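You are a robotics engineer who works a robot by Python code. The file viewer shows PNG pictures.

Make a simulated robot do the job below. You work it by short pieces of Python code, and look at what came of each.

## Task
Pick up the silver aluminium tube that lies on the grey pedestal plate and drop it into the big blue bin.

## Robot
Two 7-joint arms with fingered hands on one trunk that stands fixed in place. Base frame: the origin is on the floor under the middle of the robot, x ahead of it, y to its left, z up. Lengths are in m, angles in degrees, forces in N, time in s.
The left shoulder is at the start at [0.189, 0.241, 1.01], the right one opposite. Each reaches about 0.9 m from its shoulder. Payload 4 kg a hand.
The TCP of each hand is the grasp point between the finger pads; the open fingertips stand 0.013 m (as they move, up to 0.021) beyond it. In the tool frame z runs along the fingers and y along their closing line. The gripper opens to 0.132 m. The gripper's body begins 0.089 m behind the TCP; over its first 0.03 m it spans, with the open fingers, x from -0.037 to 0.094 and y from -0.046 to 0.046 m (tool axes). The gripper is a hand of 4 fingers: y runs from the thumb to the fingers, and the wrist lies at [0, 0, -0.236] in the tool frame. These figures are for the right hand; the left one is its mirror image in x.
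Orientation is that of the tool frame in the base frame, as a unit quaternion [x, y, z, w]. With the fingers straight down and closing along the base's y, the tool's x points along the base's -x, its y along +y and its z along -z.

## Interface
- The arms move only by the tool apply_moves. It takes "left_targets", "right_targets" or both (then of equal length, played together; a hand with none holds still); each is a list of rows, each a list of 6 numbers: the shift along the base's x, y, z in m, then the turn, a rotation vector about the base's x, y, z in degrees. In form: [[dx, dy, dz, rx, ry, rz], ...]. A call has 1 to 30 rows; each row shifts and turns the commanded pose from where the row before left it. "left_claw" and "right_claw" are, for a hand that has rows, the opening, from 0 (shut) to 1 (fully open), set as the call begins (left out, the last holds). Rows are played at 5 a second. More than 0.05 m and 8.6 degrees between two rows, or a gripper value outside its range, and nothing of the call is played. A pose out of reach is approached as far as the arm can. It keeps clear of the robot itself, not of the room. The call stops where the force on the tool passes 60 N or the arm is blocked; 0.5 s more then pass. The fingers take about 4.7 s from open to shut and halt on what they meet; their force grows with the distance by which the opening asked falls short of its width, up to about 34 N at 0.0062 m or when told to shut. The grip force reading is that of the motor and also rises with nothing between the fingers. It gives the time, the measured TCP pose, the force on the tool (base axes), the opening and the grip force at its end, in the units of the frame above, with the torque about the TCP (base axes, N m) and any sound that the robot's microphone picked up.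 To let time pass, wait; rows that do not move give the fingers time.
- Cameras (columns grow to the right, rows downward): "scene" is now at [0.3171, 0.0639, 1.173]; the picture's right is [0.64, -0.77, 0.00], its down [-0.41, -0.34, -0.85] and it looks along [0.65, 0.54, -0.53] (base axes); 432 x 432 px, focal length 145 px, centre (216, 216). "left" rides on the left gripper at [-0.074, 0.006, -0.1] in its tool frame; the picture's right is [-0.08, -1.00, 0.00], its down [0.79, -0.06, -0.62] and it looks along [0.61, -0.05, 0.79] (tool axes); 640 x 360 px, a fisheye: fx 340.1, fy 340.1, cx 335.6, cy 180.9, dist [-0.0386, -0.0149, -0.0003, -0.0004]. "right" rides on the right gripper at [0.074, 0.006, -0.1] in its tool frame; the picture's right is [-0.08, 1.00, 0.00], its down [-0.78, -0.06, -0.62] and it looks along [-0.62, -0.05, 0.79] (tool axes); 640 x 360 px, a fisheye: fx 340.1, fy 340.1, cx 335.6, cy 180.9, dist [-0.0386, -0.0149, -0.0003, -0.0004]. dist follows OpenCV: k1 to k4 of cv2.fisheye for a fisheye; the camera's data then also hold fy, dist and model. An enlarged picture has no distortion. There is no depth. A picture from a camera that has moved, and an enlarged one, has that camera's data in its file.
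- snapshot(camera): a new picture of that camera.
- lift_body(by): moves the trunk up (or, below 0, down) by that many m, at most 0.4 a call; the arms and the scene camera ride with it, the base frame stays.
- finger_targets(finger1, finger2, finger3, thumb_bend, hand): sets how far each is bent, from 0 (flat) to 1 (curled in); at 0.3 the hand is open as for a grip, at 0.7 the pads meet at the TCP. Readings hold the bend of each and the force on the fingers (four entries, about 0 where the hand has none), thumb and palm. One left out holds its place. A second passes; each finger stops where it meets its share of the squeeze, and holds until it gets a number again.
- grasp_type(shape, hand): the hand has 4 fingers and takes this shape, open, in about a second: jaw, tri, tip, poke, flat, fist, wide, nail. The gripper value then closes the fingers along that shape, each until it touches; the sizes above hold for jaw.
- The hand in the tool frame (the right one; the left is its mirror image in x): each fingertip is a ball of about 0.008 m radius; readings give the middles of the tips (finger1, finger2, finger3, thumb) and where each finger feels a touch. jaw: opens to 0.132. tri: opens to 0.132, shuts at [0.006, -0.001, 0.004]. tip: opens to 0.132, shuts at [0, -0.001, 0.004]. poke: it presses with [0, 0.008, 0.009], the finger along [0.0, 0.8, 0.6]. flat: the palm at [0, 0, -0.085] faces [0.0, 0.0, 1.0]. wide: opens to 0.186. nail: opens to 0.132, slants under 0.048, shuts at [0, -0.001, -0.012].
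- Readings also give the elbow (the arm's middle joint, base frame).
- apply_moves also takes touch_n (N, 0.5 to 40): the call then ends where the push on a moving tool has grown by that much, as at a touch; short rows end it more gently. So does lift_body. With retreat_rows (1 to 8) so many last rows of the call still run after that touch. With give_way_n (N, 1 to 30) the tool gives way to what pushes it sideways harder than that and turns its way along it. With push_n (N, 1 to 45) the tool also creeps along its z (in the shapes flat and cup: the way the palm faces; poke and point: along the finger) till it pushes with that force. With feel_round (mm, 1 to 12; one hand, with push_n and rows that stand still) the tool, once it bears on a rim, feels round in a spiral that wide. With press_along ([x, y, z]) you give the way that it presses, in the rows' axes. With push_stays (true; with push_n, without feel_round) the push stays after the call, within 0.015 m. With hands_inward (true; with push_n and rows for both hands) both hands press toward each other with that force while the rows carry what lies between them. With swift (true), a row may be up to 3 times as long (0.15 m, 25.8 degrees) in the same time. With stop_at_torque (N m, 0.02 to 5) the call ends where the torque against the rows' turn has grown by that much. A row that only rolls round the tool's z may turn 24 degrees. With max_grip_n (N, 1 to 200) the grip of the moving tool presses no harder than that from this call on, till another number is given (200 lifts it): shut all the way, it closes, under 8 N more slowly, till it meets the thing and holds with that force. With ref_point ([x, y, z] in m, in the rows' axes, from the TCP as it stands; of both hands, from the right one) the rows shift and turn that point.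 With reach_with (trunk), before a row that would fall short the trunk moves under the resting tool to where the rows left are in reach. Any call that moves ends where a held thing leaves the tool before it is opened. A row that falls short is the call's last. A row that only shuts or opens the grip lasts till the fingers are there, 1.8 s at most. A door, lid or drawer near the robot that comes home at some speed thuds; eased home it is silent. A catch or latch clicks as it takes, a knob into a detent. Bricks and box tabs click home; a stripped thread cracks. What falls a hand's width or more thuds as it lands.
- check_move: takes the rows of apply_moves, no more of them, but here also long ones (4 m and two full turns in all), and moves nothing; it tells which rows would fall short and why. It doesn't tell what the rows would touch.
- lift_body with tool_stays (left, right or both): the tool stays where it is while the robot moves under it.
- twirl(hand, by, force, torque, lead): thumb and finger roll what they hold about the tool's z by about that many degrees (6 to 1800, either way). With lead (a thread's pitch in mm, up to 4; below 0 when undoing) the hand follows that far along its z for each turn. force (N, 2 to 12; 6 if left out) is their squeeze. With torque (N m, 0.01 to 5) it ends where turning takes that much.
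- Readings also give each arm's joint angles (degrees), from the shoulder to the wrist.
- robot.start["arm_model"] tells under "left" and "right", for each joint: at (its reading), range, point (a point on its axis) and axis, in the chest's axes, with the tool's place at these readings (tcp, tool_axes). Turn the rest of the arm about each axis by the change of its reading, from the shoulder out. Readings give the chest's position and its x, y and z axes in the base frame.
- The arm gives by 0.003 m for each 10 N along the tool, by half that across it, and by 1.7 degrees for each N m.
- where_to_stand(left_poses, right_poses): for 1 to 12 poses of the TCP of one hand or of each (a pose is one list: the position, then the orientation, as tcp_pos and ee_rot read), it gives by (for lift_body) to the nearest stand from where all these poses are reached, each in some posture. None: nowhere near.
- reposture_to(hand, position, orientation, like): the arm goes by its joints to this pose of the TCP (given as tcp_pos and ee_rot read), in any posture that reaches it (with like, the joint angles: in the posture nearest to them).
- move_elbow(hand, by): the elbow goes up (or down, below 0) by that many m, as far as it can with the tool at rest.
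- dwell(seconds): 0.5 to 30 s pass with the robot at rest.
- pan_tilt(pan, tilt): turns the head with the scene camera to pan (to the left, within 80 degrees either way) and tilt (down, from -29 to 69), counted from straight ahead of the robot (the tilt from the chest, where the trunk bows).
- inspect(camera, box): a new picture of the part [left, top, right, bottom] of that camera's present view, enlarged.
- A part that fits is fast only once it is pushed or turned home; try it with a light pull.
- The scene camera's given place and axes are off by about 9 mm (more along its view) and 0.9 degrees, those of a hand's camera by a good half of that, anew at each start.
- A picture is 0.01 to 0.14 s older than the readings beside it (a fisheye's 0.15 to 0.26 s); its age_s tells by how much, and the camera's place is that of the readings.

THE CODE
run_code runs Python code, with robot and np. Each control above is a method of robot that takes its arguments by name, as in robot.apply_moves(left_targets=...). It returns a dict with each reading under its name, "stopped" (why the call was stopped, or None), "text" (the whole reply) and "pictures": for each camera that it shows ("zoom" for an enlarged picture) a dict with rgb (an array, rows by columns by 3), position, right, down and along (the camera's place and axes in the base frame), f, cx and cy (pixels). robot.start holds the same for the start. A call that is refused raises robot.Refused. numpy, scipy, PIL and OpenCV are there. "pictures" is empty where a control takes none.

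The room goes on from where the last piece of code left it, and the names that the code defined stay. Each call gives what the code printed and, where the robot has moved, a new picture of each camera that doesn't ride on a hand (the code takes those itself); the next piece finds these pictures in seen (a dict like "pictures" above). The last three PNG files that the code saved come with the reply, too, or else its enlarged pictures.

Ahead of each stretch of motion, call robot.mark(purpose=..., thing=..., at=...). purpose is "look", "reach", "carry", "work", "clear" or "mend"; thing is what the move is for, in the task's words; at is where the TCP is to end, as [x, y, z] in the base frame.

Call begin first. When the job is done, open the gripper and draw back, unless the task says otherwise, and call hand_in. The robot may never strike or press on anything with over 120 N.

Request:
begin()

```text
The code runs in /workdir/runs/start0.
clock: 0.0
left_tcp_pos: [0.3577, 0.5103, 1.1629]
left_ee_rot: [0.0, 1.0, 0.0, 0.001]
left_ft_force: [0.6, 0.1, 0.4]
left_wrist_torque: [0.04, 0.01, 0.03]
left_opening: 0.1316
left_grip_force: 0.1
left_shape: jaw
left_bend: [0.3, 0.3, 0.3, 0.3]
left_finger forces: [0.1, 0.0, 0.0, 0.0, 0.0, 0.0]
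left_fingertips: [[-0.0229, 0.0738, 0.0058], [-0.0001, 0.0736, 0.0053], [0.023, 0.0738, 0.0047], [-0.0006, -0.0758, 0.0047]]
left_joint angles: [169.6, -7.2, -114.6, 92.0, 38.8, -110.1, -15.3]
left_elbow: [0.414, 0.2269, 1.2699]
right_tcp_pos: [0.4542, 0.0741, 1.1346]
right_ee_rot: [0.001, 1.0, 0.0, 0.0]
right_ft_force: [0.1, 0.0, 0.0]
right_wrist_torque: [0.0, 0.01, 0.01]
right_opening: 0.1318
right_grip_force: 0.0
right_shape: jaw
right_bend: [0.3, 0.3, 0.3, 0.3]
right_finger forces: [0.0, 0.0, 0.0, 0.0, 0.0, 0.1]
right_fingertips: [[0.0233, 0.0738, 0.005], [-0.0005, 0.0736, 0.0049], [-0.024, 0.0742, 0.005], [0.0004, -0.075, 0.0048]]
right_joint angles: [169.6, 1.9, 99.6, 79.1, -44.6, -105.9, -2.1]
right_elbow: [0.4218, -0.2257, 1.2644]
trunk travel left (down, up): [-0.033, 0.318]
chest position: [0.172, -0.0003, 1.0229]
chest axes: [[0.8376, 0.0, -0.5463], [0.0, 1.0, 0.0], [0.5463, 0.0, 0.8376]]
head pan, tilt: [39.6, 32.3]
at 0 s; pictures: scene
```

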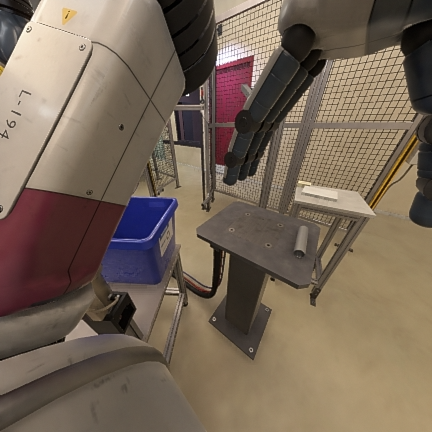

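```python
from PIL import Image
import cv2
print({k:v for k,v in robot.start.items() if k not in('pictures','text','arm_model')})
print(robot.start['arm_model'])
def camdata(p): return {k:(np.round(v,4).tolist() if not isinstance(v,str) else v) for k,v in p.items() if k!='rgb'}
p0=robot.start['pictures']['scene']; print(camdata(p0))
Image.fromarray(p0['rgb']).resize((1296,1296),Image.LANCZOS).save('scene0.png')
l=robot.snapshot(camera='left'); r=robot.snapshot(camera='right')
pl0=l['pictures']['left']; pr0=r['pictures']['right']
print(camdata(pl0),camdata(pr0))
Image.fromarray(pl0['rgb']).resize((1280,720),Image.LANCZOS).save('l0.png')
Image.fromarray(pr0['rgb']).resize((1280,720),Image.LANCZOS).save('r0.png')
```

```text
{'stopped': None, 'clock': 0.0, 'left_tcp_pos': [0.3577, 0.5103, 1.1629], 'left_ee_rot': [0.0, 1.0, 0.0, 0.001], 'left_ft_force': [0.6, 0.1, 0.4], 'left_wrist_torque': [0.04, 0.01, 0.03], 'left_opening': 0.1316, 'left_grip_force': 0.1, 'left_shape': 'jaw', 'left_bend': [0.3, 0.3, 0.3, 0.3], 'left_finger forces': [0.1, 0.0, 0.0, 0.0, 0.0, 0.0], 'left_fingertips': [[-0.0229, 0.0738, 0.0058], [-0.0001, 0.0736, 0.0053], [0.023, 0.0738, 0.0047], [-0.0006, -0.0758, 0.0047]], 'left_joint angles': [169.6, -7.2, -114.6, 92.0, 38.8, -110.1, -15.3], 'left_elbow': [0.414, 0.2269, 1.2699], 'right_tcp_pos': [0.4542, 0.0741, 1.1346], 'right_ee_rot': [0.001, 1.0, 0.0, 0.0], 'right_ft_force': [0.1, 0.0, 0.0], 'right_wrist_torque': [0.0, 0.01, 0.01], 'right_opening': 0.1318, 'right_grip_force': 0.0, 'right_shape': 'jaw', 'right_bend': [0.3, 0.3, 0.3, 0.3], 'right_finger forces': [0.0, 0.0, 0.0, 0.0, 0.0, 0.1], 'right_fingertips': [[0.0233, 0.0738, 0.005], [-0.0005, 0.0736, 0.0049], [-0.024, 0.0742, 0.005], [0.0004, -0.075, 0.0048]], 'right_joint angles': [169.6, 1.9, 99.6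, 79.1, -44.6, -105.9, -2.1], 'right_elbow': [0.4218, -0.2257, 1.2644], 'trunk travel left (down, up)': [-0.033, 0.318], 'chest position': [0.172, -0.0003, 1.0229], 'chest axes': [[0.8376, 0.0, -0.5463], [0.0, 1.0, 0.0], [0.5463, 0.0, 0.8376]], 'head pan, tilt': [39.6, 32.3]}
{'left': {'at': [169.6, -7.2, -114.61, 92.04, 38.82, -110.09, -15.3], 'range': [[-66.0, 170.0], [-23.0, 147.0], [-147.0, 147.0], [2.0, 144.0], [-164.0, 164.0], [-115.0, 115.0], [-172.0, 172.0]], 'point': [[0.02, 0.1702, 0.0], [0.02, 0.2412, 0.0], [0.0384, 0.2283, 0.1005], [0.0696, 0.2256, 0.3406], [0.0346, 0.3146, 0.3859], [-0.0505, 0.5097, 0.4188], [-0.0204, 0.5097, 0.3727]], 'axis': [[0.0, -1.0, 0.0], [-0.9836, 0.0, 0.1806], [-0.1791, 0.1254, -0.9758], [-0.9036, -0.4132, 0.1128], [0.3952, -0.9059, -0.1524], [0.8075, 0.2635, 0.5277], [-0.547, -0.0003, 0.8372]], 'slides': [False, False, False, False, False, False, False], 'tcp': [0.0787, 0.5098, 0.2209], 'tool_axes': [[-0.8372, 0.0005, -0.547], [0.0002, 1.0, 0.0005], [0.547, 0.0003, -0.8372]]}, 'right': {'at': [169.61, 1.94, 99.6, 79.08, -44.59, -105.91, -2.06], 'range': [[-66.0, 170.0], [-23.0, 147.0], [-147.0, 147.0], [2.0, 144.0], [-164.0, 164.0], [-115.0, 115.0], [-172.0, 172.0]], 'point': [[0.02, -0.1702, 0.0], [0.02, -0.2412, 0.0], [0.0386, -0.2447, 0.1012], [0.0771, -0.2228, 0.3393], [0.0711, -0.1321, 0.3934], [0.045, 0.075, 0.4469], [0.0751, 0.0749, 0.4008]], 'axis': [[0.0, -1.0, 0.0], [0.9836, 0.0, -0.1804], [0.1803, -0.0339, 0.983], [-0.9708, -0.1667, 0.1723], [-0.121, 0.9611, 0.2481], [0.8367, -0.0357, 0.5466], [0.5469, -0.0002, -0.8372]], 'slides': [False, False, False, False, False, False, False], 'tcp': [0.1743, 0.0749, 0.249], 'tool_axes': [[-0.8372, -0.0002, -0.5469], [0.0, 1.0, -0.0003], [0.5469, -0.0002, -0.8372]]}}
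{'position': [0.3171, 0.0639, 1.173], 'right': [0.6374, -0.7705, 0.0], 'down': [-0.4113, -0.3402, -0.8457], 'along': [0.6516, 0.539, -0.5337], 'f': 144.8, 'cx': 216.0, 'cy': 216.0, 'age_s': 0.041}
{'position': [0.4322, 0.515, 1.2629], 'right': [0.0787, -0.9969, -0.0005], 'down': [-0.7852, -0.0624, 0.6161], 'along': [-0.6142, -0.048, -0.7877], 'f': 340.1, 'cx': 335.6, 'cy': 180.9, 'fy': 340.1, 'dist': [-0.0386, -0.0149, -0.0003, -0.0004], 'model': 'fisheye', 'age_s': 0.247} {'position': [0.3809, 0.0817, 1.2348], 'right': [0.0781, 0.9969, -0.001], 'down': [0.7839, -0.0607, 0.6179], 'along': [0.6159, -0.0491, -0.7862], 'f': 340.1, 'cx': 335.6, 'cy': 180.9, 'fy': 340.1, 'dist': [-0.0386, -0.0149, -0.0003, -0.0004], 'model': 'fisheye', 'age_s': 0.254}
at 0 s; pictures: scene0.png, l0.png, r0.png
```

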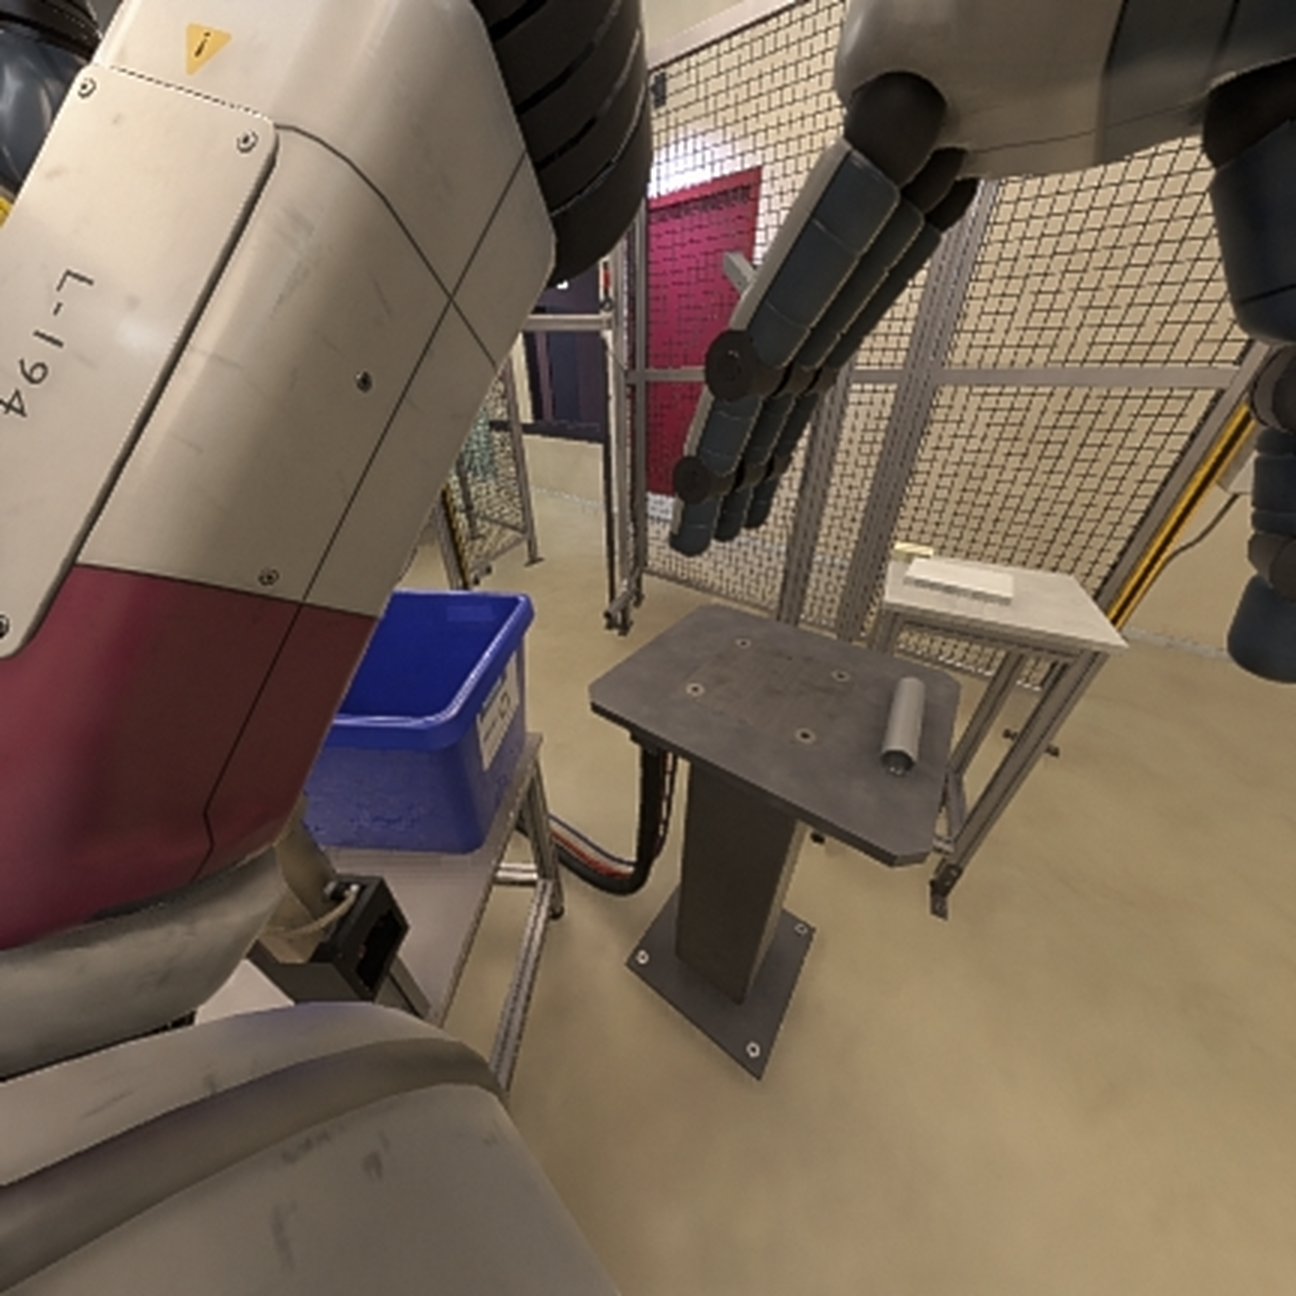

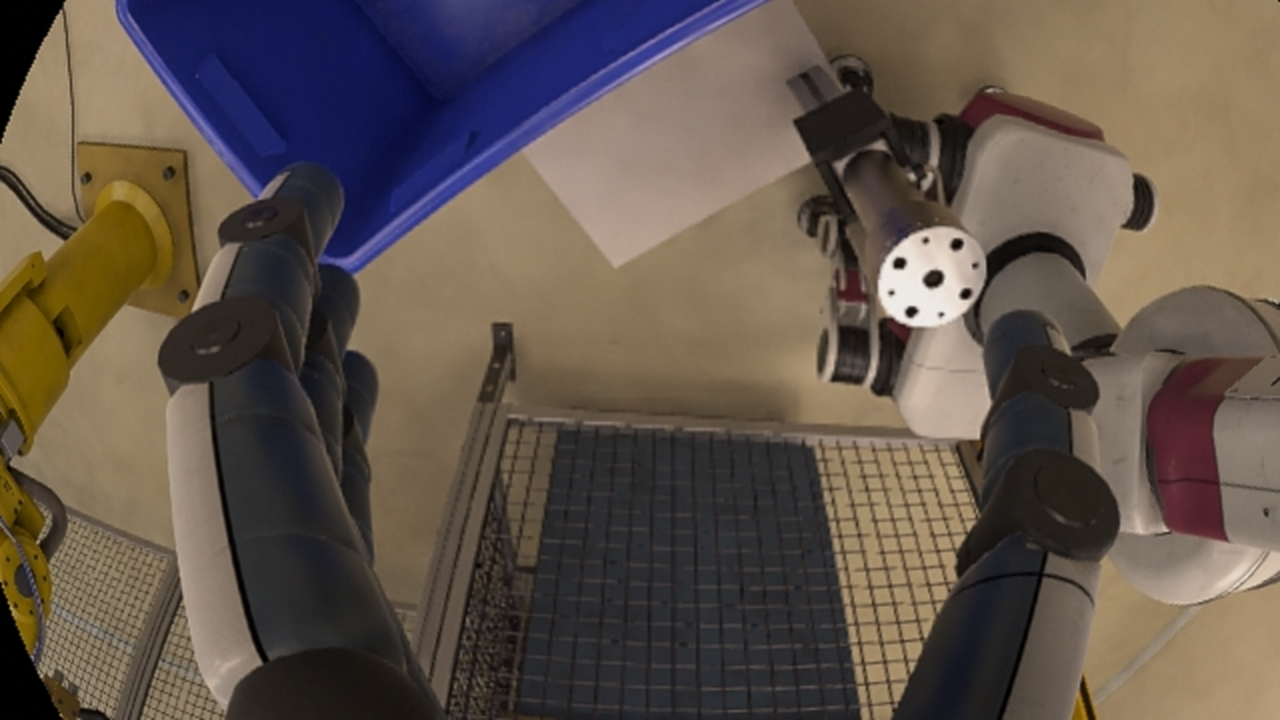

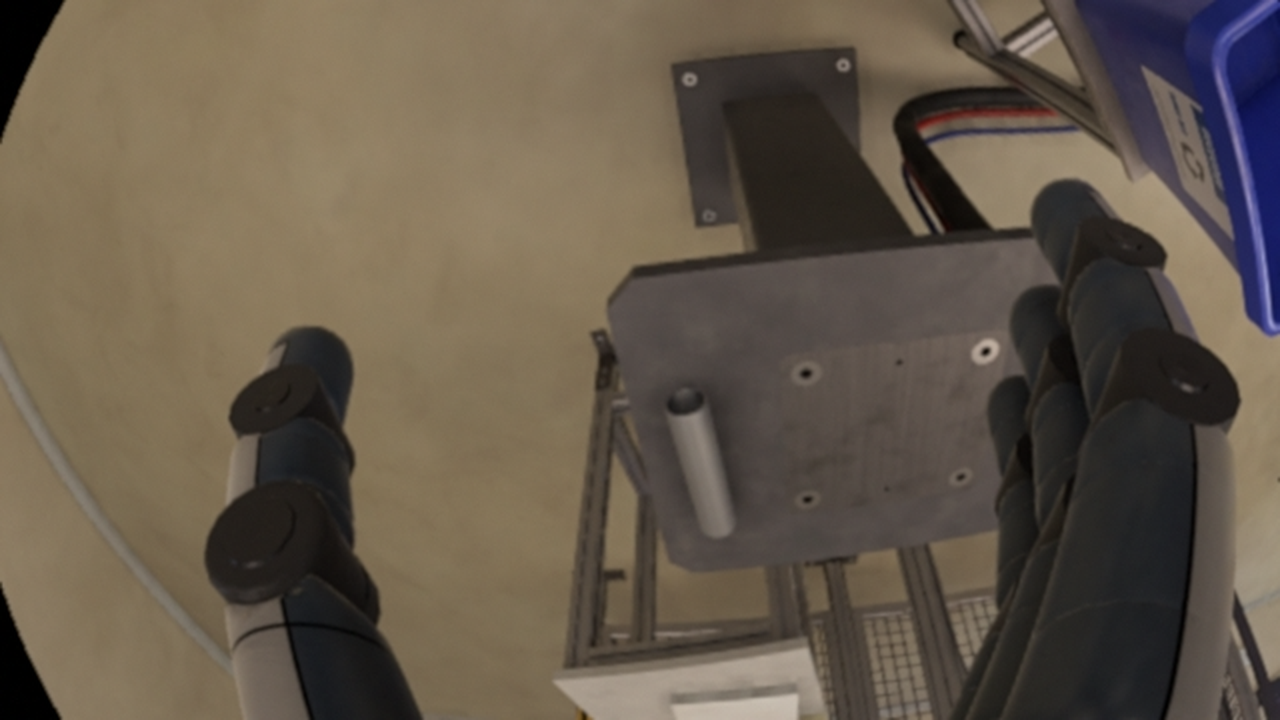

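```python
def zoom(cam,box,name):
    z=robot.inspect(camera=cam,box=box)['pictures']['zoom']
    print(name,z['rgb'].shape,camdata(z))
    Image.fromarray(z['rgb']).save(name+'.png'); return z
zs=zoom('scene',[190,180,330,320],'zs')
zr=zoom('right',[290,100,530,300],'zr')
zb=zoom('scene',[70,180,230,340],'zb')
```

```text
zs (432, 432, 3) {'position': [0.3171, 0.0639, 1.173], 'right': [0.6374, -0.7705, 0.0], 'down': [-0.4113, -0.3402, -0.8457], 'along': [0.6516, 0.539, -0.5337], 'f': 446.7, 'cx': 80.2, 'cy': 111.1, 'age_s': 0.041}
zr (640, 640, 3) {'position': [0.3809, 0.0817, 1.2348], 'right': [0.0781, 0.9969, -0.001], 'down': [0.7839, -0.0607, 0.6179], 'along': [0.6159, -0.0491, -0.7862], 'f': 763.6, 'cx': 108.0, 'cy': 263.9, 'age_s': 0.254}
zb (432, 432, 3) {'position': [0.3171, 0.0639, 1.173], 'right': [0.6374, -0.7705, 0.0], 'down': [-0.4113, -0.3402, -0.8457], 'along': [0.6516, 0.539, -0.5337], 'f': 390.9, 'cx': 394.2, 'cy': 97.2, 'age_s': 0.041}
at 0 s; pictures: zs.png, zr.png, zb.png
```

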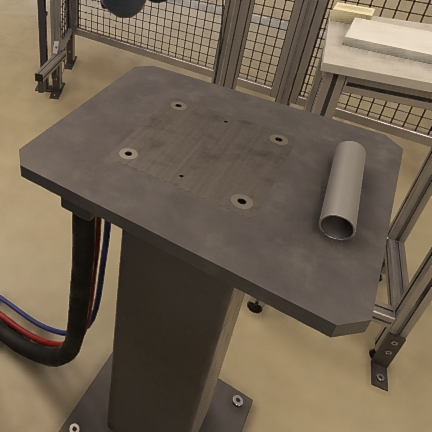

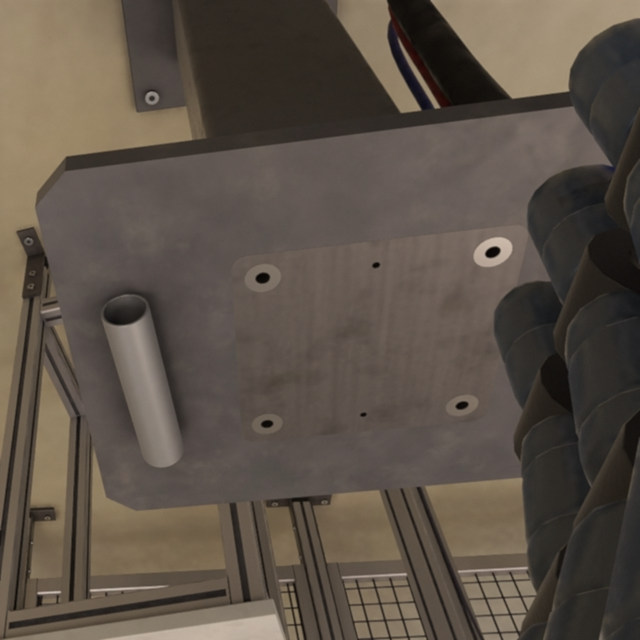

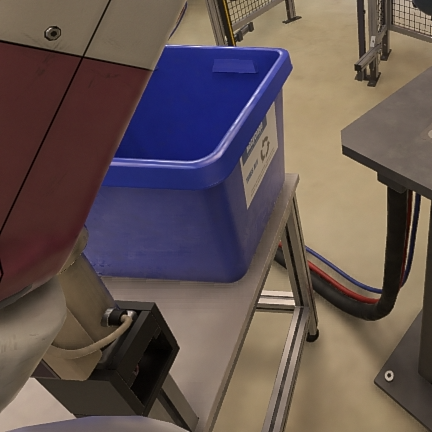

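```python
def ray(p,u,v):
    if p.get('model')=='fisheye':
        K=np.array([[p['f'],0,p['cx']],[0,p['fy'],p['cy']],[0,0,1.]])
        xd=(u-p['cx'])/p['f']; yd=(v-p['cy'])/p['fy']; td=np.hypot(xd,yd); k=p['dist']; t=td
        for i in range(50):
            t=t-(t*(1+k[0]*t**2+k[1]*t**4+k[2]*t**6+k[3]*t**8)-td)/(1+3*k[0]*t**2+5*k[1]*t**4+7*k[2]*t**6+9*k[3]*t**8)
        d=np.array([np.sin(t)*xd/max(td,1e-9),np.sin(t)*yd/max(td,1e-9),np.cos(t)])
    else:
        d=np.array([(u-p['cx'])/p['f'],(v-p['cy'])/p['f'],1.])
    w=d[0]*np.array(p['right'])+d[1]*np.array(p['down'])+d[2]*np.array(p['along'])
    return np.array(p['position'],float),w/np.linalg.norm(w)
def proj(p,X):
    d=np.array(X)-np.array(p['position']); x,y,z=d@np.array(p['right']),d@np.array(p['down']),d@np.array(p['along'])
    if p.get('model')=='fisheye':
        r=np.hypot(x,y); t=np.arctan2(r,z); k=p['dist']; td=t*(1+k[0]*t**2+k[1]*t**4+k[2]*t**6+k[3]*t**8)
        return np.array([p['cx']+p['f']*td*x/r,p['cy']+p['fy']*td*y/r])
    return np.array([p['cx']+p['f']*x/z,p['cy']+p['f']*y/z])
def tri(*rs):
    A=np.zeros((3,3));b=np.zeros(3)
    for o,d in rs:
        M=np.eye(3)-np.outer(d,d);A+=M;b+=M@o
    X=np.linalg.solve(A,b)
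    return X,[np.linalg.norm(np.cross(X-o,d)) for o,d in rs]
def onz(r,z):
    o,d=r; return o+d*(z-o[2])/d[2]
np.set_printoptions(precision=4,suppress=True)
pairs=[((242,201),(262,277)),((128,154),(492,252)),((279,140),(267,424)),((178,105),(461,405)),((182,176),(376,265)),((226,122),(363,414)),((337,227),(125,310)),((237,401),(152,97))]
for a,b in pairs:
    print(tri(ray(zs,*a),ray(zr,*b)))
print('floor')
for a,b in [((753/3,1050/3),(689/2,79/2)),((642/3,957/3),(843/2,65/2)),((801/3,929/3),(709/2,216/2))]:
    print(onz(ray(p0,*a),0.015),onz(ray(pr0,*b),0.015),tri(ray(p0,*a),ray(pr0,*b)))
zl=zoom('left',[360,0,540,180],'zl')
zl2=zoom('left',[40,0,420,180],'zl2')
zr2=zoom('right',[460,0,640,180],'zr2')
```

```text
(array([0.7472, 0.1671, 0.7944]), [np.float64(0.0002543929074653776), np.float64(0.00025439290746536374)])
(array([0.7412, 0.3318, 0.7893]), [np.float64(0.003270868454882488), np.float64(0.0032708684548823125)])
(array([0.9638, 0.1881, 0.7542]), [np.float64(0.0002779459453476961), np.float64(0.0002779459453476966)])
(array([0.9328, 0.3563, 0.7694]), [np.float64(0.0025023026323634278), np.float64(0.002502302632363759)])
(array([0.7452, 0.2489, 0.7913]), [np.float64(0.002509880735452947), np.float64(0.0025098807354530708)])
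(array([0.949 , 0.2736, 0.7605]), [np.float64(0.0019762978695510576), np.float64(0.001976297869550953)])
(array([0.7591, 0.066 , 0.8083]), [np.float64(0.0017341173811217239), np.float64(0.0017341173811217297)])
(array([ 1.01  ,  0.1151, -0.058 ]), [np.float64(0.0032382756926033823), np.float64(0.0032382756926034053)])
floor
[0.691  0.0973 0.015 ] [0.6901 0.0884 0.015 ] (array([0.6755, 0.092 , 0.0673]), [np.float64(0.004032782009713629), np.float64(0.004032782009713656)])
[0.6743 0.3777 0.015 ] [0.6713 0.3733 0.015 ] (array([0.6572, 0.3609, 0.0723]), [np.float64(0.0013767800164681022), np.float64(0.0013767800164680329)])
[0.9707 0.1149 0.015 ] [0.9757 0.109  0.015 ] (array([ 0.9912,  0.1131, -0.0192]), [np.float64(0.003479297388166485), np.float64(0.0034792973881665667)])
zl (640, 640, 3) {'position': [0.4322, 0.515, 1.2629], 'right': [0.0787, -0.9969, -0.0005], 'down': [-0.7852, -0.0624, 0.6161], 'along': [-0.6142, -0.048, -0.7877], 'f': 855.7, 'cx': -61.7, 'cy': 631.4, 'age_s': 0.247}
zl2 (640, 640, 3) {'position': [0.4322, 0.515, 1.2629], 'right': [0.0787, -0.9969, -0.0005], 'down': [-0.7852, -0.0624, 0.6161], 'along': [-0.6142, -0.048, -0.7877], 'f': 329.9, 'cx': 545.2, 'cy': 487.1, 'age_s': 0.247}
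zr2 (640, 640, 3) {'position': [0.3809, 0.0817, 1.2348], 'right': [0.0781, 0.9969, -0.001], 'down': [0.7839, -0.0607, 0.6179], 'along': [0.6159, -0.0491, -0.7862], 'f': 298.8, 'cx': -1.0, 'cy': 640.6, 'age_s': 0.254}
at 0 s; pictures: zl.png, zl2.png, zr2.png
```

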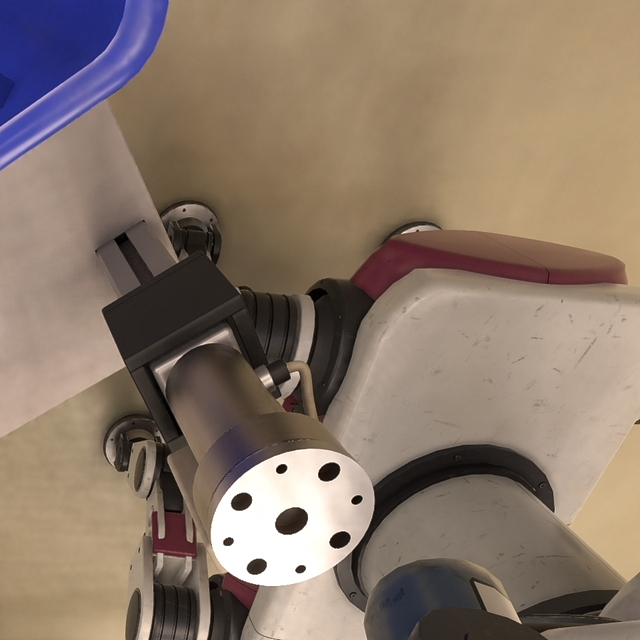

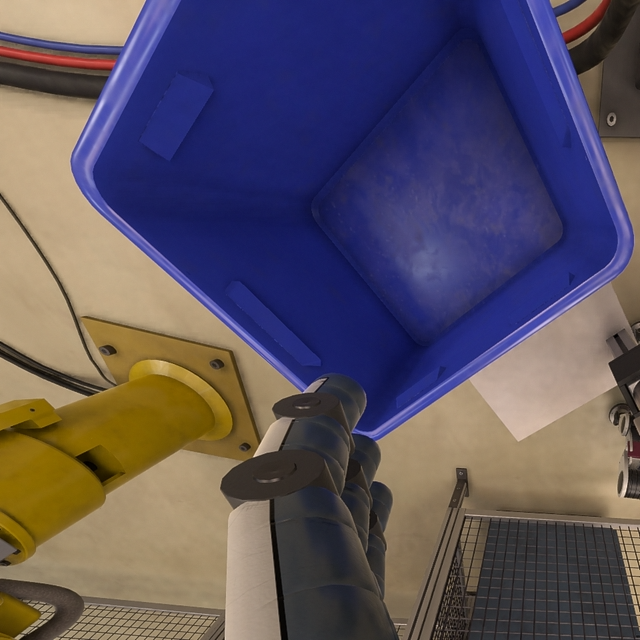

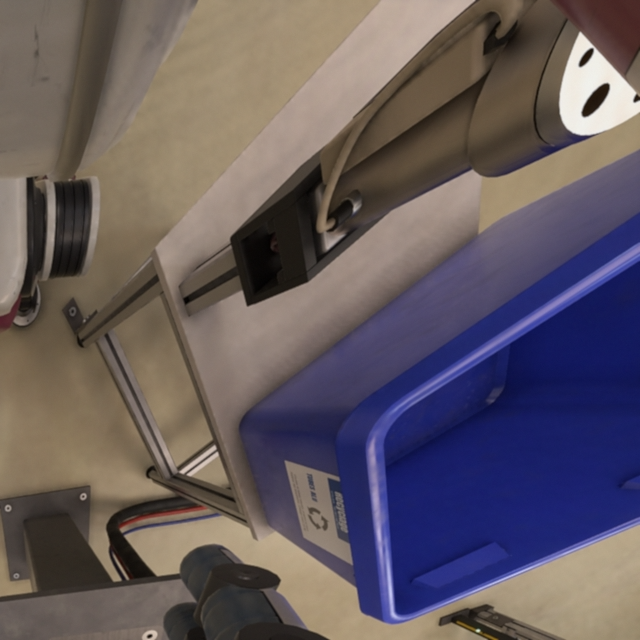

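```python
zt=zoom('scene',[262,205,334,277],'zt')
zrt=zoom('right',[310,175,420,285],'zrt')
Image.fromarray(zt['rgb']).resize((864,864),Image.LANCZOS).save('zt.png')
Image.fromarray(zrt['rgb']).resize((1280,1280),Image.LANCZOS).save('zrt.png')
zl3=zoom('left',[200,0,640,100],'zl3')
```

```text
zt (432, 432, 3) {'position': [0.3171, 0.0639, 1.173], 'right': [0.6374, -0.7705, 0.0], 'down': [-0.4113, -0.3402, -0.8457], 'along': [0.6516, 0.539, -0.5337], 'f': 868.6, 'cx': -276.0, 'cy': 66.0, 'age_s': 0.041}
zrt (640, 640, 3) {'position': [0.3809, 0.0817, 1.2348], 'right': [0.0781, 0.9969, -0.001], 'down': [0.7839, -0.0607, 0.6179], 'along': [0.6159, -0.0491, -0.7862], 'f': 1865.2, 'cx': 146.9, 'cy': 33.2, 'age_s': 0.254}
zl3 (640, 640, 3) {'position': [0.4322, 0.515, 1.2629], 'right': [0.0787, -0.9969, -0.0005], 'down': [-0.7852, -0.0624, 0.6161], 'along': [-0.6142, -0.048, -0.7877], 'f': 243.5, 'cx': 117.6, 'cy': 522.0, 'age_s': 0.247}
at 0 s; pictures: zt.png, zrt.png, zl3.png
```

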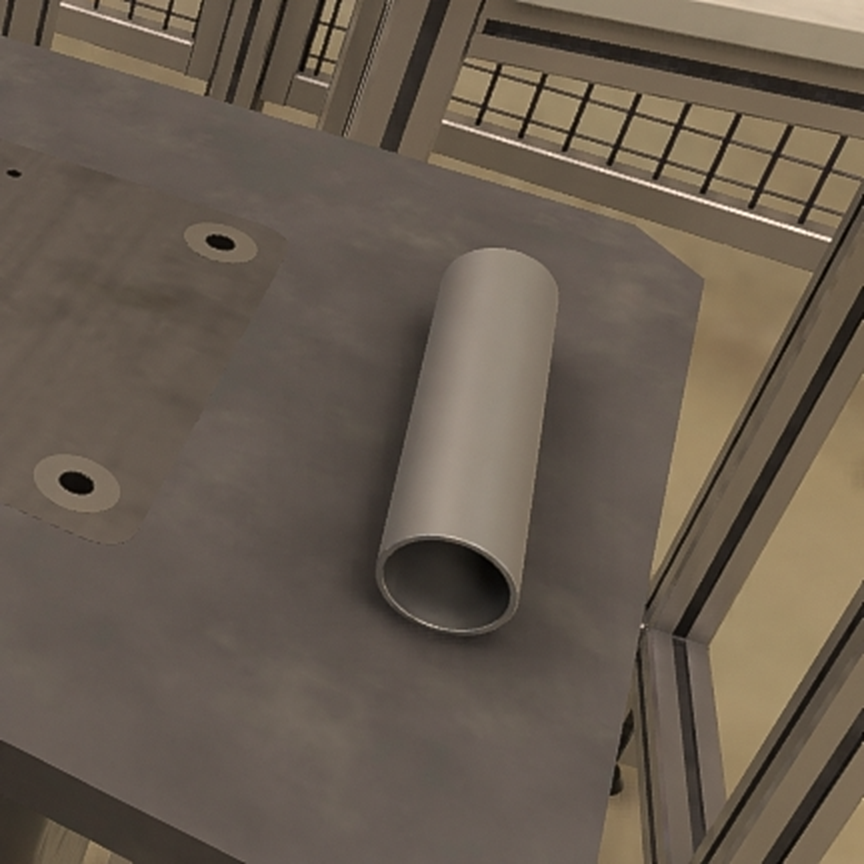

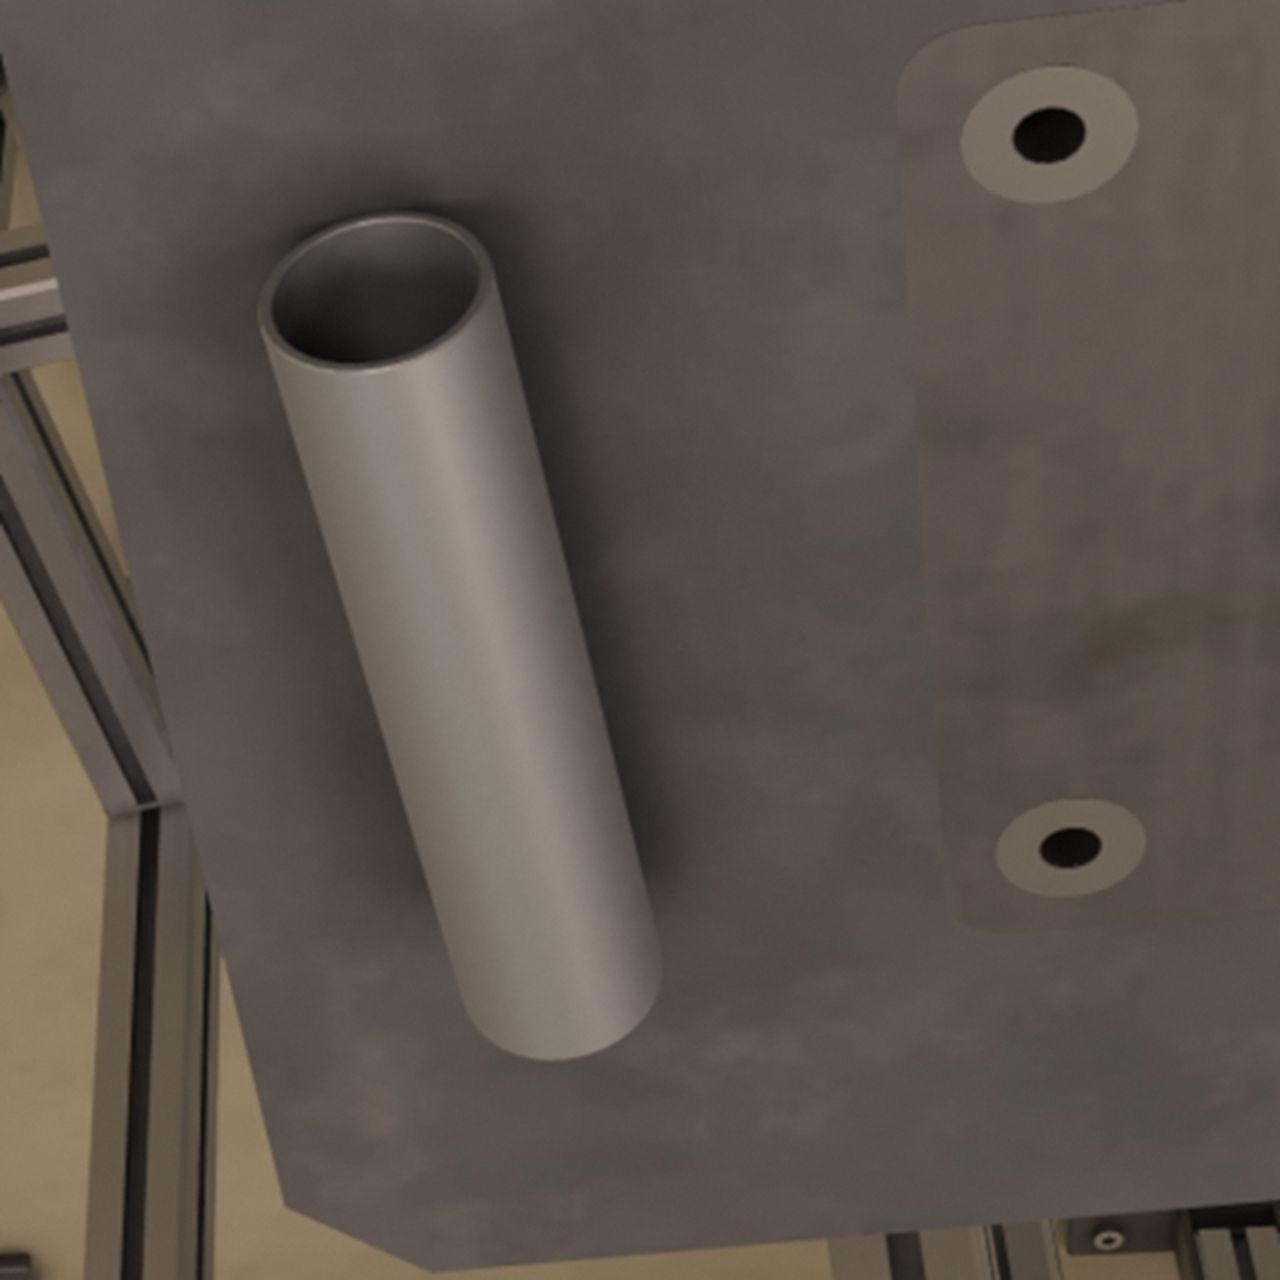

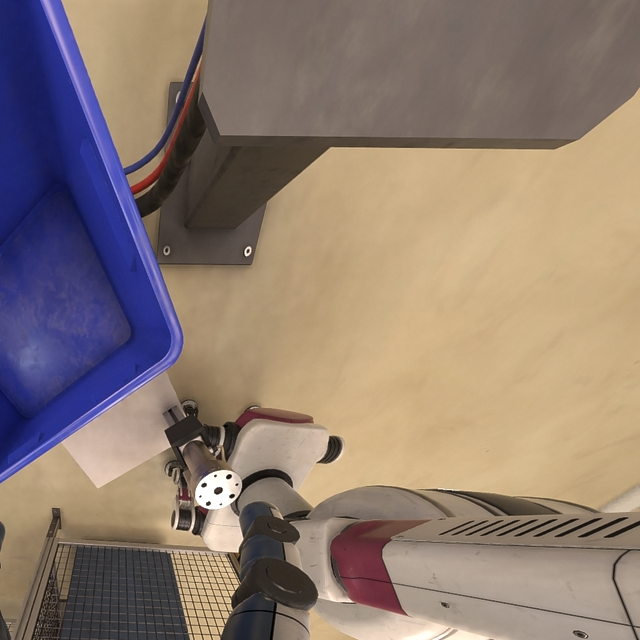

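```python
from scipy.optimize import least_squares
from scipy.spatial.transform import Rotation as R
def corr(p,x):
    q=dict(p); B=np.array([p['right'],p['down'],p['along']]).T
    Rm=B@R.from_rotvec(x[3:]).as_matrix()
    q['position']=np.array(p['position'])+B@x[:3]; q['right'],q['down'],q['along']=Rm.T
    return q
obs={
 'h1':[('s',zt,38.2,241.5),('r',zrt,524.8,67.5)],
 'h2':[('s',zs,128,154),('r',zr,492.5,252)],
 'h3':[('s',zt,110.4,121.3),('r',zrt,535.5,424)],
 'h4':[('s',zs,178,105.5),('r',zr,461.5,405.5)],
 'h5':[('s',zs,182,176),('r',zr,376,265.5)],
 'h6':[('s',zs,226,122),('r',zr,363,414.5)],
 'c1':[('s',zs,335,323),('r',zr,66,170),('l',zl3,573,139)],
 'c2':[('s',zs,21,165),('l',zl3,218,135)],
 'c3':[('s',zs,20,149),('l',zl3,203,92)],
 'c4':[('s',zt,351.5,140),('r',zrt,142.5,602.5)],
 'c5':[('s',zt,317.5,112.5),('r',zrt,216,636)],
 'tn':[('s',zt,223.7,292.3),('r',zrt,188,145.7)],
 'b1':[('s',p0,251,350),('r',pr0,344.5,39.5),('l',zl3,248,251),('r',zr2,8,508)],
 'b2':[('s',zb,389,376),('r',pr0,421.5,32.5),('l',zl3,166.5,251),('l',zl2,611.5,119),('r',zr2,84,496)],
 'b3':[('s',zs,237.5,401),('r',zr,152,97)],
 'rim_near':[('s',zb,212,163),('r',zr2,380,422),('l',zl2,622,262)],
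 'tab':[('r',zr2,155,250)],
 'grip_top':[('l',zl,291,521),('r',zr2,595,100)],
 'rim_far':[('s',zb,284,52),('r',zr2,392,618)],
}
del obs['tab']
names=list(obs); X0=np.array([tri(*[ray(p,u,v) for c,p,u,v in obs[n]])[0] for n in names])
ci={'s':0,'r':1,'l':2}
def res(x):
    C=x[:18].reshape(3,6); zp=x[18]; X=x[19:].reshape(-1,3); r=[]
    for i,n in enumerate(names):
        for c,p,u,v in obs[n]:
            s=4 if n.startswith(('rim','grip')) else 0.8
            r+=list((proj(corr(p,C[ci[c]]),X[i])-[u,v])/s)
        if n[0] in 'hc': r.append((X[i,2]-zp)/0.0005)
        if n[0]=='b': r.append((X[i,2]-0.02)/0.008)
    for k,(sp,sr) in enumerate([(0.006,0.6),(0.0035,0.35),(0.0035,0.35)]):
        r+=list(C[k,:3]/sp)+list(C[k,3:]/np.radians(sr))
    return np.array(r)
s=least_squares(res,np.r_[np.zeros(18),0.79,X0.ravel()],loss='soft_l1')
C=s.x[:18].reshape(3,6); print(C[:,:3],np.degrees(C[:,3:]),s.x[18],s.cost)
cov=np.linalg.inv(s.jac.T@s.jac); print('sd z',cov[18,18]**.5)
P=dict(zip(names,s.x[19:].reshape(-1,3)))
for n in names: print(n,P[n])
zrim=P['rim_near'][2]
for uv in [(80,170),(372,437),(622,262)]: print('rim',onz(ray(corr(zl2,C[2]),*uv),zrim))
print('rim far',onz(ray(corr(zr2,C[1]),392,618),zrim))
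zc=P['tn'][2]
q=corr(zrt,C[1])
print('far',onz(ray(q,280,487),zc),onz(ray(corr(zt,C[0]),250,145),zc))
print('dia',np.linalg.norm(onz(ray(q,130,160),zc)-onz(ray(q,246,131),zc)))
```

```text
[[-0.0099  0.0031 -0.0214]
 [-0.0009 -0.0016  0.0019]
 [-0.0007 -0.0018 -0.0048]] [[ 0.2654  0.2163 -1.0562]
 [-0.0412 -0.2308 -0.4356]
 [-0.1183  0.1823  0.0085]] 0.7984132770849621 26.529105473699918
sd z 0.0039042564531605755
h1 [0.7417 0.1635 0.7984]
h2 [0.7286 0.3248 0.7984]
h3 [0.9057 0.1754 0.7984]
h4 [0.8923 0.3371 0.7984]
h5 [0.7356 0.2441 0.7984]
h6 [0.8985 0.256  0.7984]
c1 [0.641  0.0309 0.7983]
c2 [0.6119 0.4198 0.7984]
c3 [0.6348 0.4441 0.7986]
c4 [1.0024 0.0288 0.7984]
c5 [1.0265 0.056  0.7984]
tn [0.7498 0.0617 0.817 ]
b1 [0.6896 0.0805 0.0214]
b2 [0.6679 0.3625 0.0224]
b3 [0.9717 0.1018 0.0199]
rim_near [0.4195 0.4378 0.877 ]
grip_top [0.2887 0.3641 0.9636]
rim_far [0.6516 0.6027 0.8832]
rim [0.4434 0.9133 0.877 ]
rim [0.199  0.7283 0.877 ]
rim [0.4166 0.4385 0.877 ]
rim far [0.6565 0.6121 0.877 ]
far [0.9113 0.0841 0.817 ] [0.913  0.0845 0.817 ]
dia 0.03630884433032776
at 0 s; pictures: none, as the robot has not moved
```

```python
Rdown=R.from_quat([0,1,0,0])
def ori(yaw,tilt=0,roll=0): return R.from_euler('z',yaw,degrees=True)*R.from_euler('y',-tilt,degrees=True)*R.from_euler('x',roll,degrees=True)*Rdown
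G=np.array([0.828,0.0725,0.82])
for tilt in (0,10,20):
    pose=list(G)+list(ori(8,tilt).as_quat())
    for side in('left','right'):
        print(side,tilt,robot.where_to_stand(**{side+'_poses':[pose]})['text'])
for side in('left','right'):
    print(side,robot.where_to_stand(**{side+'_poses':[[0.44,0.64,0.86]+list(ori(36).as_quat())]})['text'])
L0=np.array(robot.start['left_tcp_pos'])
for tilt in (0,10,20):
    rv=(ori(8,tilt)*Rdown.inv()).as_rotvec(degrees=True)
    rows=[list(G+[0,0,0.12]-L0)+list(rv),[0,0,-0.12,0,0,0]]
    print(tilt,robot.check_move(left_targets=rows))
```

```text
left 0 by: None
right 0 by: None
left 10 by: None
right 10 by: None
left 20 by: 0.0
right 20 by: None
left by: 0.0
right by: None
0 {'stopped': None, 'text': 'left hand would fall short: row 1, 2 (row 1: the arm would meet the other arm; short by 0.607 m and 7.0 degrees; another posture of the arm reaches the last pose; with reach_with the robot looks for a place from which the rows are in reach)\nleft fingertips at the last pose, as now bent (base frame): [[0.841, 0.148, 0.816], [0.819, 0.145, 0.816], [0.796, 0.142, 0.816], [0.84, -0.003, 0.817]]', 'left hand would fall short': 'row 1, 2 (row 1: the arm would meet the other arm; short by 0.607 m and 7.0 degrees; another posture of the arm reaches the last pose; with reach_with the robot looks for a place from which the rows are in reach)', 'left fingertips at the last pose, as now bent (base frame)': [[0.841, 0.148, 0.816], [0.819, 0.145, 0.816], [0.796, 0.142, 0.816], [0.84, -0.003, 0.817]], 'pictures': {}}
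10 {'stopped': None, 'text': 'left hand would fall short: row 1, 2 (row 1: the arm would meet the other arm; short by 0.607 m and 11.0 degrees; the last pose is in reach with the trunk moved by 0.05 m; with reach_with the robot looks for a place from which the rows are in reach)\nleft fingertips at the last pose, as now bent (base frame): [[0.842, 0.149, 0.82], [0.82, 0.145, 0.816], [0.797, 0.142, 0.812], [0.84, -0.003, 0.817]]', 'left hand would fall short': 'row 1, 2 (row 1: the arm would meet the other arm; short by 0.607 m and 11.0 degrees; the last pose is in reach with the trunk moved by 0.05 m; with reach_with the robot looks for a place from which the rows are in reach)', 'left fingertips at the last pose, as now bent (base frame)': [[0.842, 0.149, 0.82], [0.82, 0.145, 0.816], [0.797, 0.142, 0.812], [0.84, -0.003, 0.817]], 'pictures': {}}
20 {'stopped': None, 'text': "left hand would fall short: row 1, 2 (row 1: the arm would meet the robot's body; short by 0.607 m and 19.0 degrees; another posture of the arm reaches the last pose; with reach_with the robot looks for a place from which the rows are in reach)\nleft fingertips at the last pose, as now bent (base frame): [[0.842, 0.149, 0.824], [0.82, 0.146, 0.816], [0.799, 0.143, 0.808], [0.841, -0.003, 0.817]]", 'left hand would fall short': "row 1, 2 (row 1: the arm would meet the robot's body; short by 0.607 m and 19.0 degrees; another posture of the arm reaches the last pose; with reach_with the robot looks for a place from which the rows are in reach)", 'left fingertips at the last pose, as now bent (base frame)': [[0.842, 0.149, 0.824], [0.82, 0.146, 0.816], [0.799, 0.143, 0.808], [0.841, -0.003, 0.817]], 'pictures': {}}
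at 0 s; pictures: scene
```

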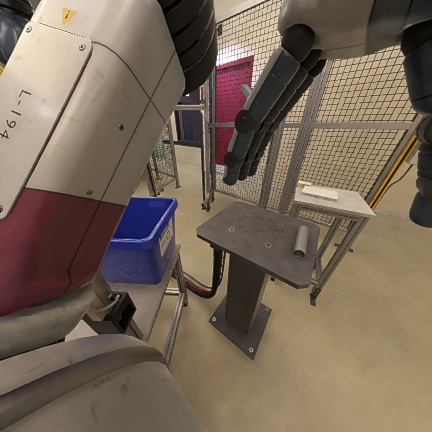

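```python
AM=robot.start['arm_model']
chest_p=np.array(robot.start['chest position']); chest_R=np.array(robot.start['chest axes']).T
def fk(side,q,cp=None,cR=None):
    cp=chest_p if cp is None else cp; cR=chest_R if cR is None else cR
    m=AM[side]; Rm=np.eye(3); t=np.zeros(3); pts=[]; axs=[]
    for i in range(7):
        a=np.array(m['axis'][i]); a/=np.linalg.norm(a); p=np.array(m['point'][i])
        pts.append(cp+cR@(Rm@p+t)); axs.append(cR@Rm@a)
        Ri=R.from_rotvec(a*np.radians(q[i]-m['at'][i])).as_matrix()
        t=t+Rm@(p-Ri@p); Rm=Rm@Ri
    tcp=cp+cR@(Rm@np.array(m['tcp'])+t); T=cR@Rm@TA[side]
    return tcp,T,np.array(pts),np.array(axs)
TA={s:np.array(AM[s]['tool_axes']).T for s in AM}
qL0=np.array(AM['left']['at']); qR0=np.array(AM['right']['at'])
print(fk('left',qL0)[:3]); print(fk('right',qR0)[:3])
def ik(side,pos,Ro,q0,w=1e-4,**k):
    rg=np.array(AM[side]['range'])
    def f(q):
        t,T,_,_=fk(side,q,**k)
        return np.r_[t-pos,0.3*(R.from_matrix(T)*Ro.inv()).as_rotvec(),w*np.radians(q-q0)]
    s=least_squares(f,np.clip(q0,rg[:,0]+.01,rg[:,1]-.01),bounds=(rg[:,0],rg[:,1]))
    return s.x,np.linalg.norm(s.fun[:6])
rng=np.random.default_rng(0)
rg=np.array(AM['left']['range'])
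for tilt in (0,10,15,20):
    print('tilt',tilt)
    for i in range(8):
        q,e=ik('left',G,ori(8,tilt),qL0 if i==0 else rng.uniform(rg[:,0],rg[:,1]))
        print(np.round(q),round(e,4),fk('left',q)[2][3])
```

```text
(array([0.3586, 0.5095, 1.1649]), array([[-1.0001,  0.0004,  0.0008],
       [ 0.0005,  1.    ,  0.0003],
       [-0.0008,  0.0003, -1.0001]]), array([[0.1888, 0.1699, 1.012 ],
       [0.1888, 0.2409, 1.012 ],
       [0.2591, 0.228 , 1.0861],
       [0.4164, 0.2253, 1.2702],
       [0.4118, 0.3143, 1.3272],
       [0.3585, 0.5094, 1.4013],
       [0.3585, 0.5094, 1.3462]]))
(array([0.454 , 0.0746, 1.1362]), array([[-1.    , -0.0002,  0.0007],
       [-0.0002,  1.    , -0.0002],
       [-0.0007, -0.0003, -1.    ]]), array([[ 0.1888, -0.1705,  1.012 ],
       [ 0.1888, -0.2415,  1.012 ],
       [ 0.2596, -0.245 ,  1.0866],
       [ 0.4219, -0.2231,  1.265 ],
       [ 0.4465, -0.1324,  1.3136],
       [ 0.4538,  0.0747,  1.3726],
       [ 0.4539,  0.0746,  1.3176]]))
tilt 0
[129. -21. -77.  13.  78. -92. 106.] 0.0 [0.5195 0.1475 1.0363]
[ 125.  -18. -113.    8.  113.  -96.  109.] 0.0 [0.5224 0.1587 1.0375]
[ 145.   15.   60.   90.  -90.  -62. -172.] 0.1631 [0.5086 0.305  1.1229]
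[ 145.   15.   60.   90.  -90.  -62. -172.] 0.1631 [0.5086 0.305  1.1228]
[  24.  147.  147.  138. -112.   22.  171.] 0.4486 [0.2594 0.4417 1.2829]
[128.  -9.  82.  13. -80. -93. 119.] 0.0 [0.5226 0.159  1.036 ]
[122. -11. 145.  13.  35.  99. -63.] 0.0 [0.5225 0.1571 1.0294]
[ 130.  -20.  -60.   13. -118.   91.  -73.] 0.0 [0.5195 0.1479 1.0382]
tilt 10
[151. -23. -12.  50.  20. -60. 106.] 0.0 [0.4837 0.1128 1.1357]
[ 152.   10.   46.   91.  -90.  -49. -172.] 0.1257 [0.4974 0.2784 1.1605]
[ -43.  147. -108.  104. -108.  -65. -172.] 0.156 [0.4861 0.4035 1.0738]
[149.  -6.  26.  50. 151.  62. -54.] 0.0 [0.506  0.1896 1.1362]
[133.   7.  75.  50.  99.  80. -40.] 0.0 [0.5289 0.2519 1.0654]
[135.   6.  72.  50. 102.  78. -40.] 0.0 [0.5281 0.2503 1.0708]
[130.   7.  83.  50. -88. -83. 140.] 0.0 [0.5309 0.255  1.0499]
[  86.  -14.  147.   74.  164. -115.  124.] 0.1527 [0.4668 0.1413 0.8346]
tilt 15
[156. -23.  -7.  58.  15. -50. 108.] 0.0 [0.4723 0.1103 1.1577]
[144.   5.  52.  58. 116.  64. -37.] 0.0 [0.5164 0.2464 1.1184]
[112.   7. 122.  58.  51.  99. -41.] 0.0 [0.5289 0.2545 0.9588]
[  85.  -13.  147.   76.  164. -113.  125.] 0.1355 [0.4655 0.1458 0.8301]
[ -43.  147. -109.  105. -112.  -63. -172.] 0.1417 [0.4857 0.4037 1.0756]
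[156. -23.  -7.  58.  15. -50. 108.] 0.0 [0.4723 0.1103 1.1577]
[135.  10.  73.  58.  95.  75. -34.] 0.0 [0.5266 0.2704 1.0729]
[102.  -2. 147.  58.  24. 108. -52.] 0.0 [0.518  0.21   0.9153]
tilt 20
[159. -23.  -3.  65.  11. -41. 111.] 0.0 [0.4624 0.1084 1.1741]
[133.  13.  78.  65. -95. -75. 152.] 0.0 [0.5263 0.2885 1.0621]
[ 23. 147. 147. 143. 104. -27. -53.] 0.4175 [0.2615 0.4417 1.2823]
[ 116.   12.  109.   65. -121.  -92.  147.] 0.0 [0.5291 0.2832 0.9786]
[155.  -4.  28.  65. -42. -47. 140.] 0.0 [0.4926 0.2018 1.1696]
[116.  12. 109.  65.  59.  92. -33.] 0.0 [0.5292 0.2838 0.9804]
[ 23. 147. 147. 143. -76.  27. 127.] 0.4174 [0.2615 0.4417 1.2823]
[100.  -1. 145.  65.  23. 107. -50.] 0.0 [0.5132 0.2203 0.8979]
at 0 s; pictures: none, as the robot has not moved
```

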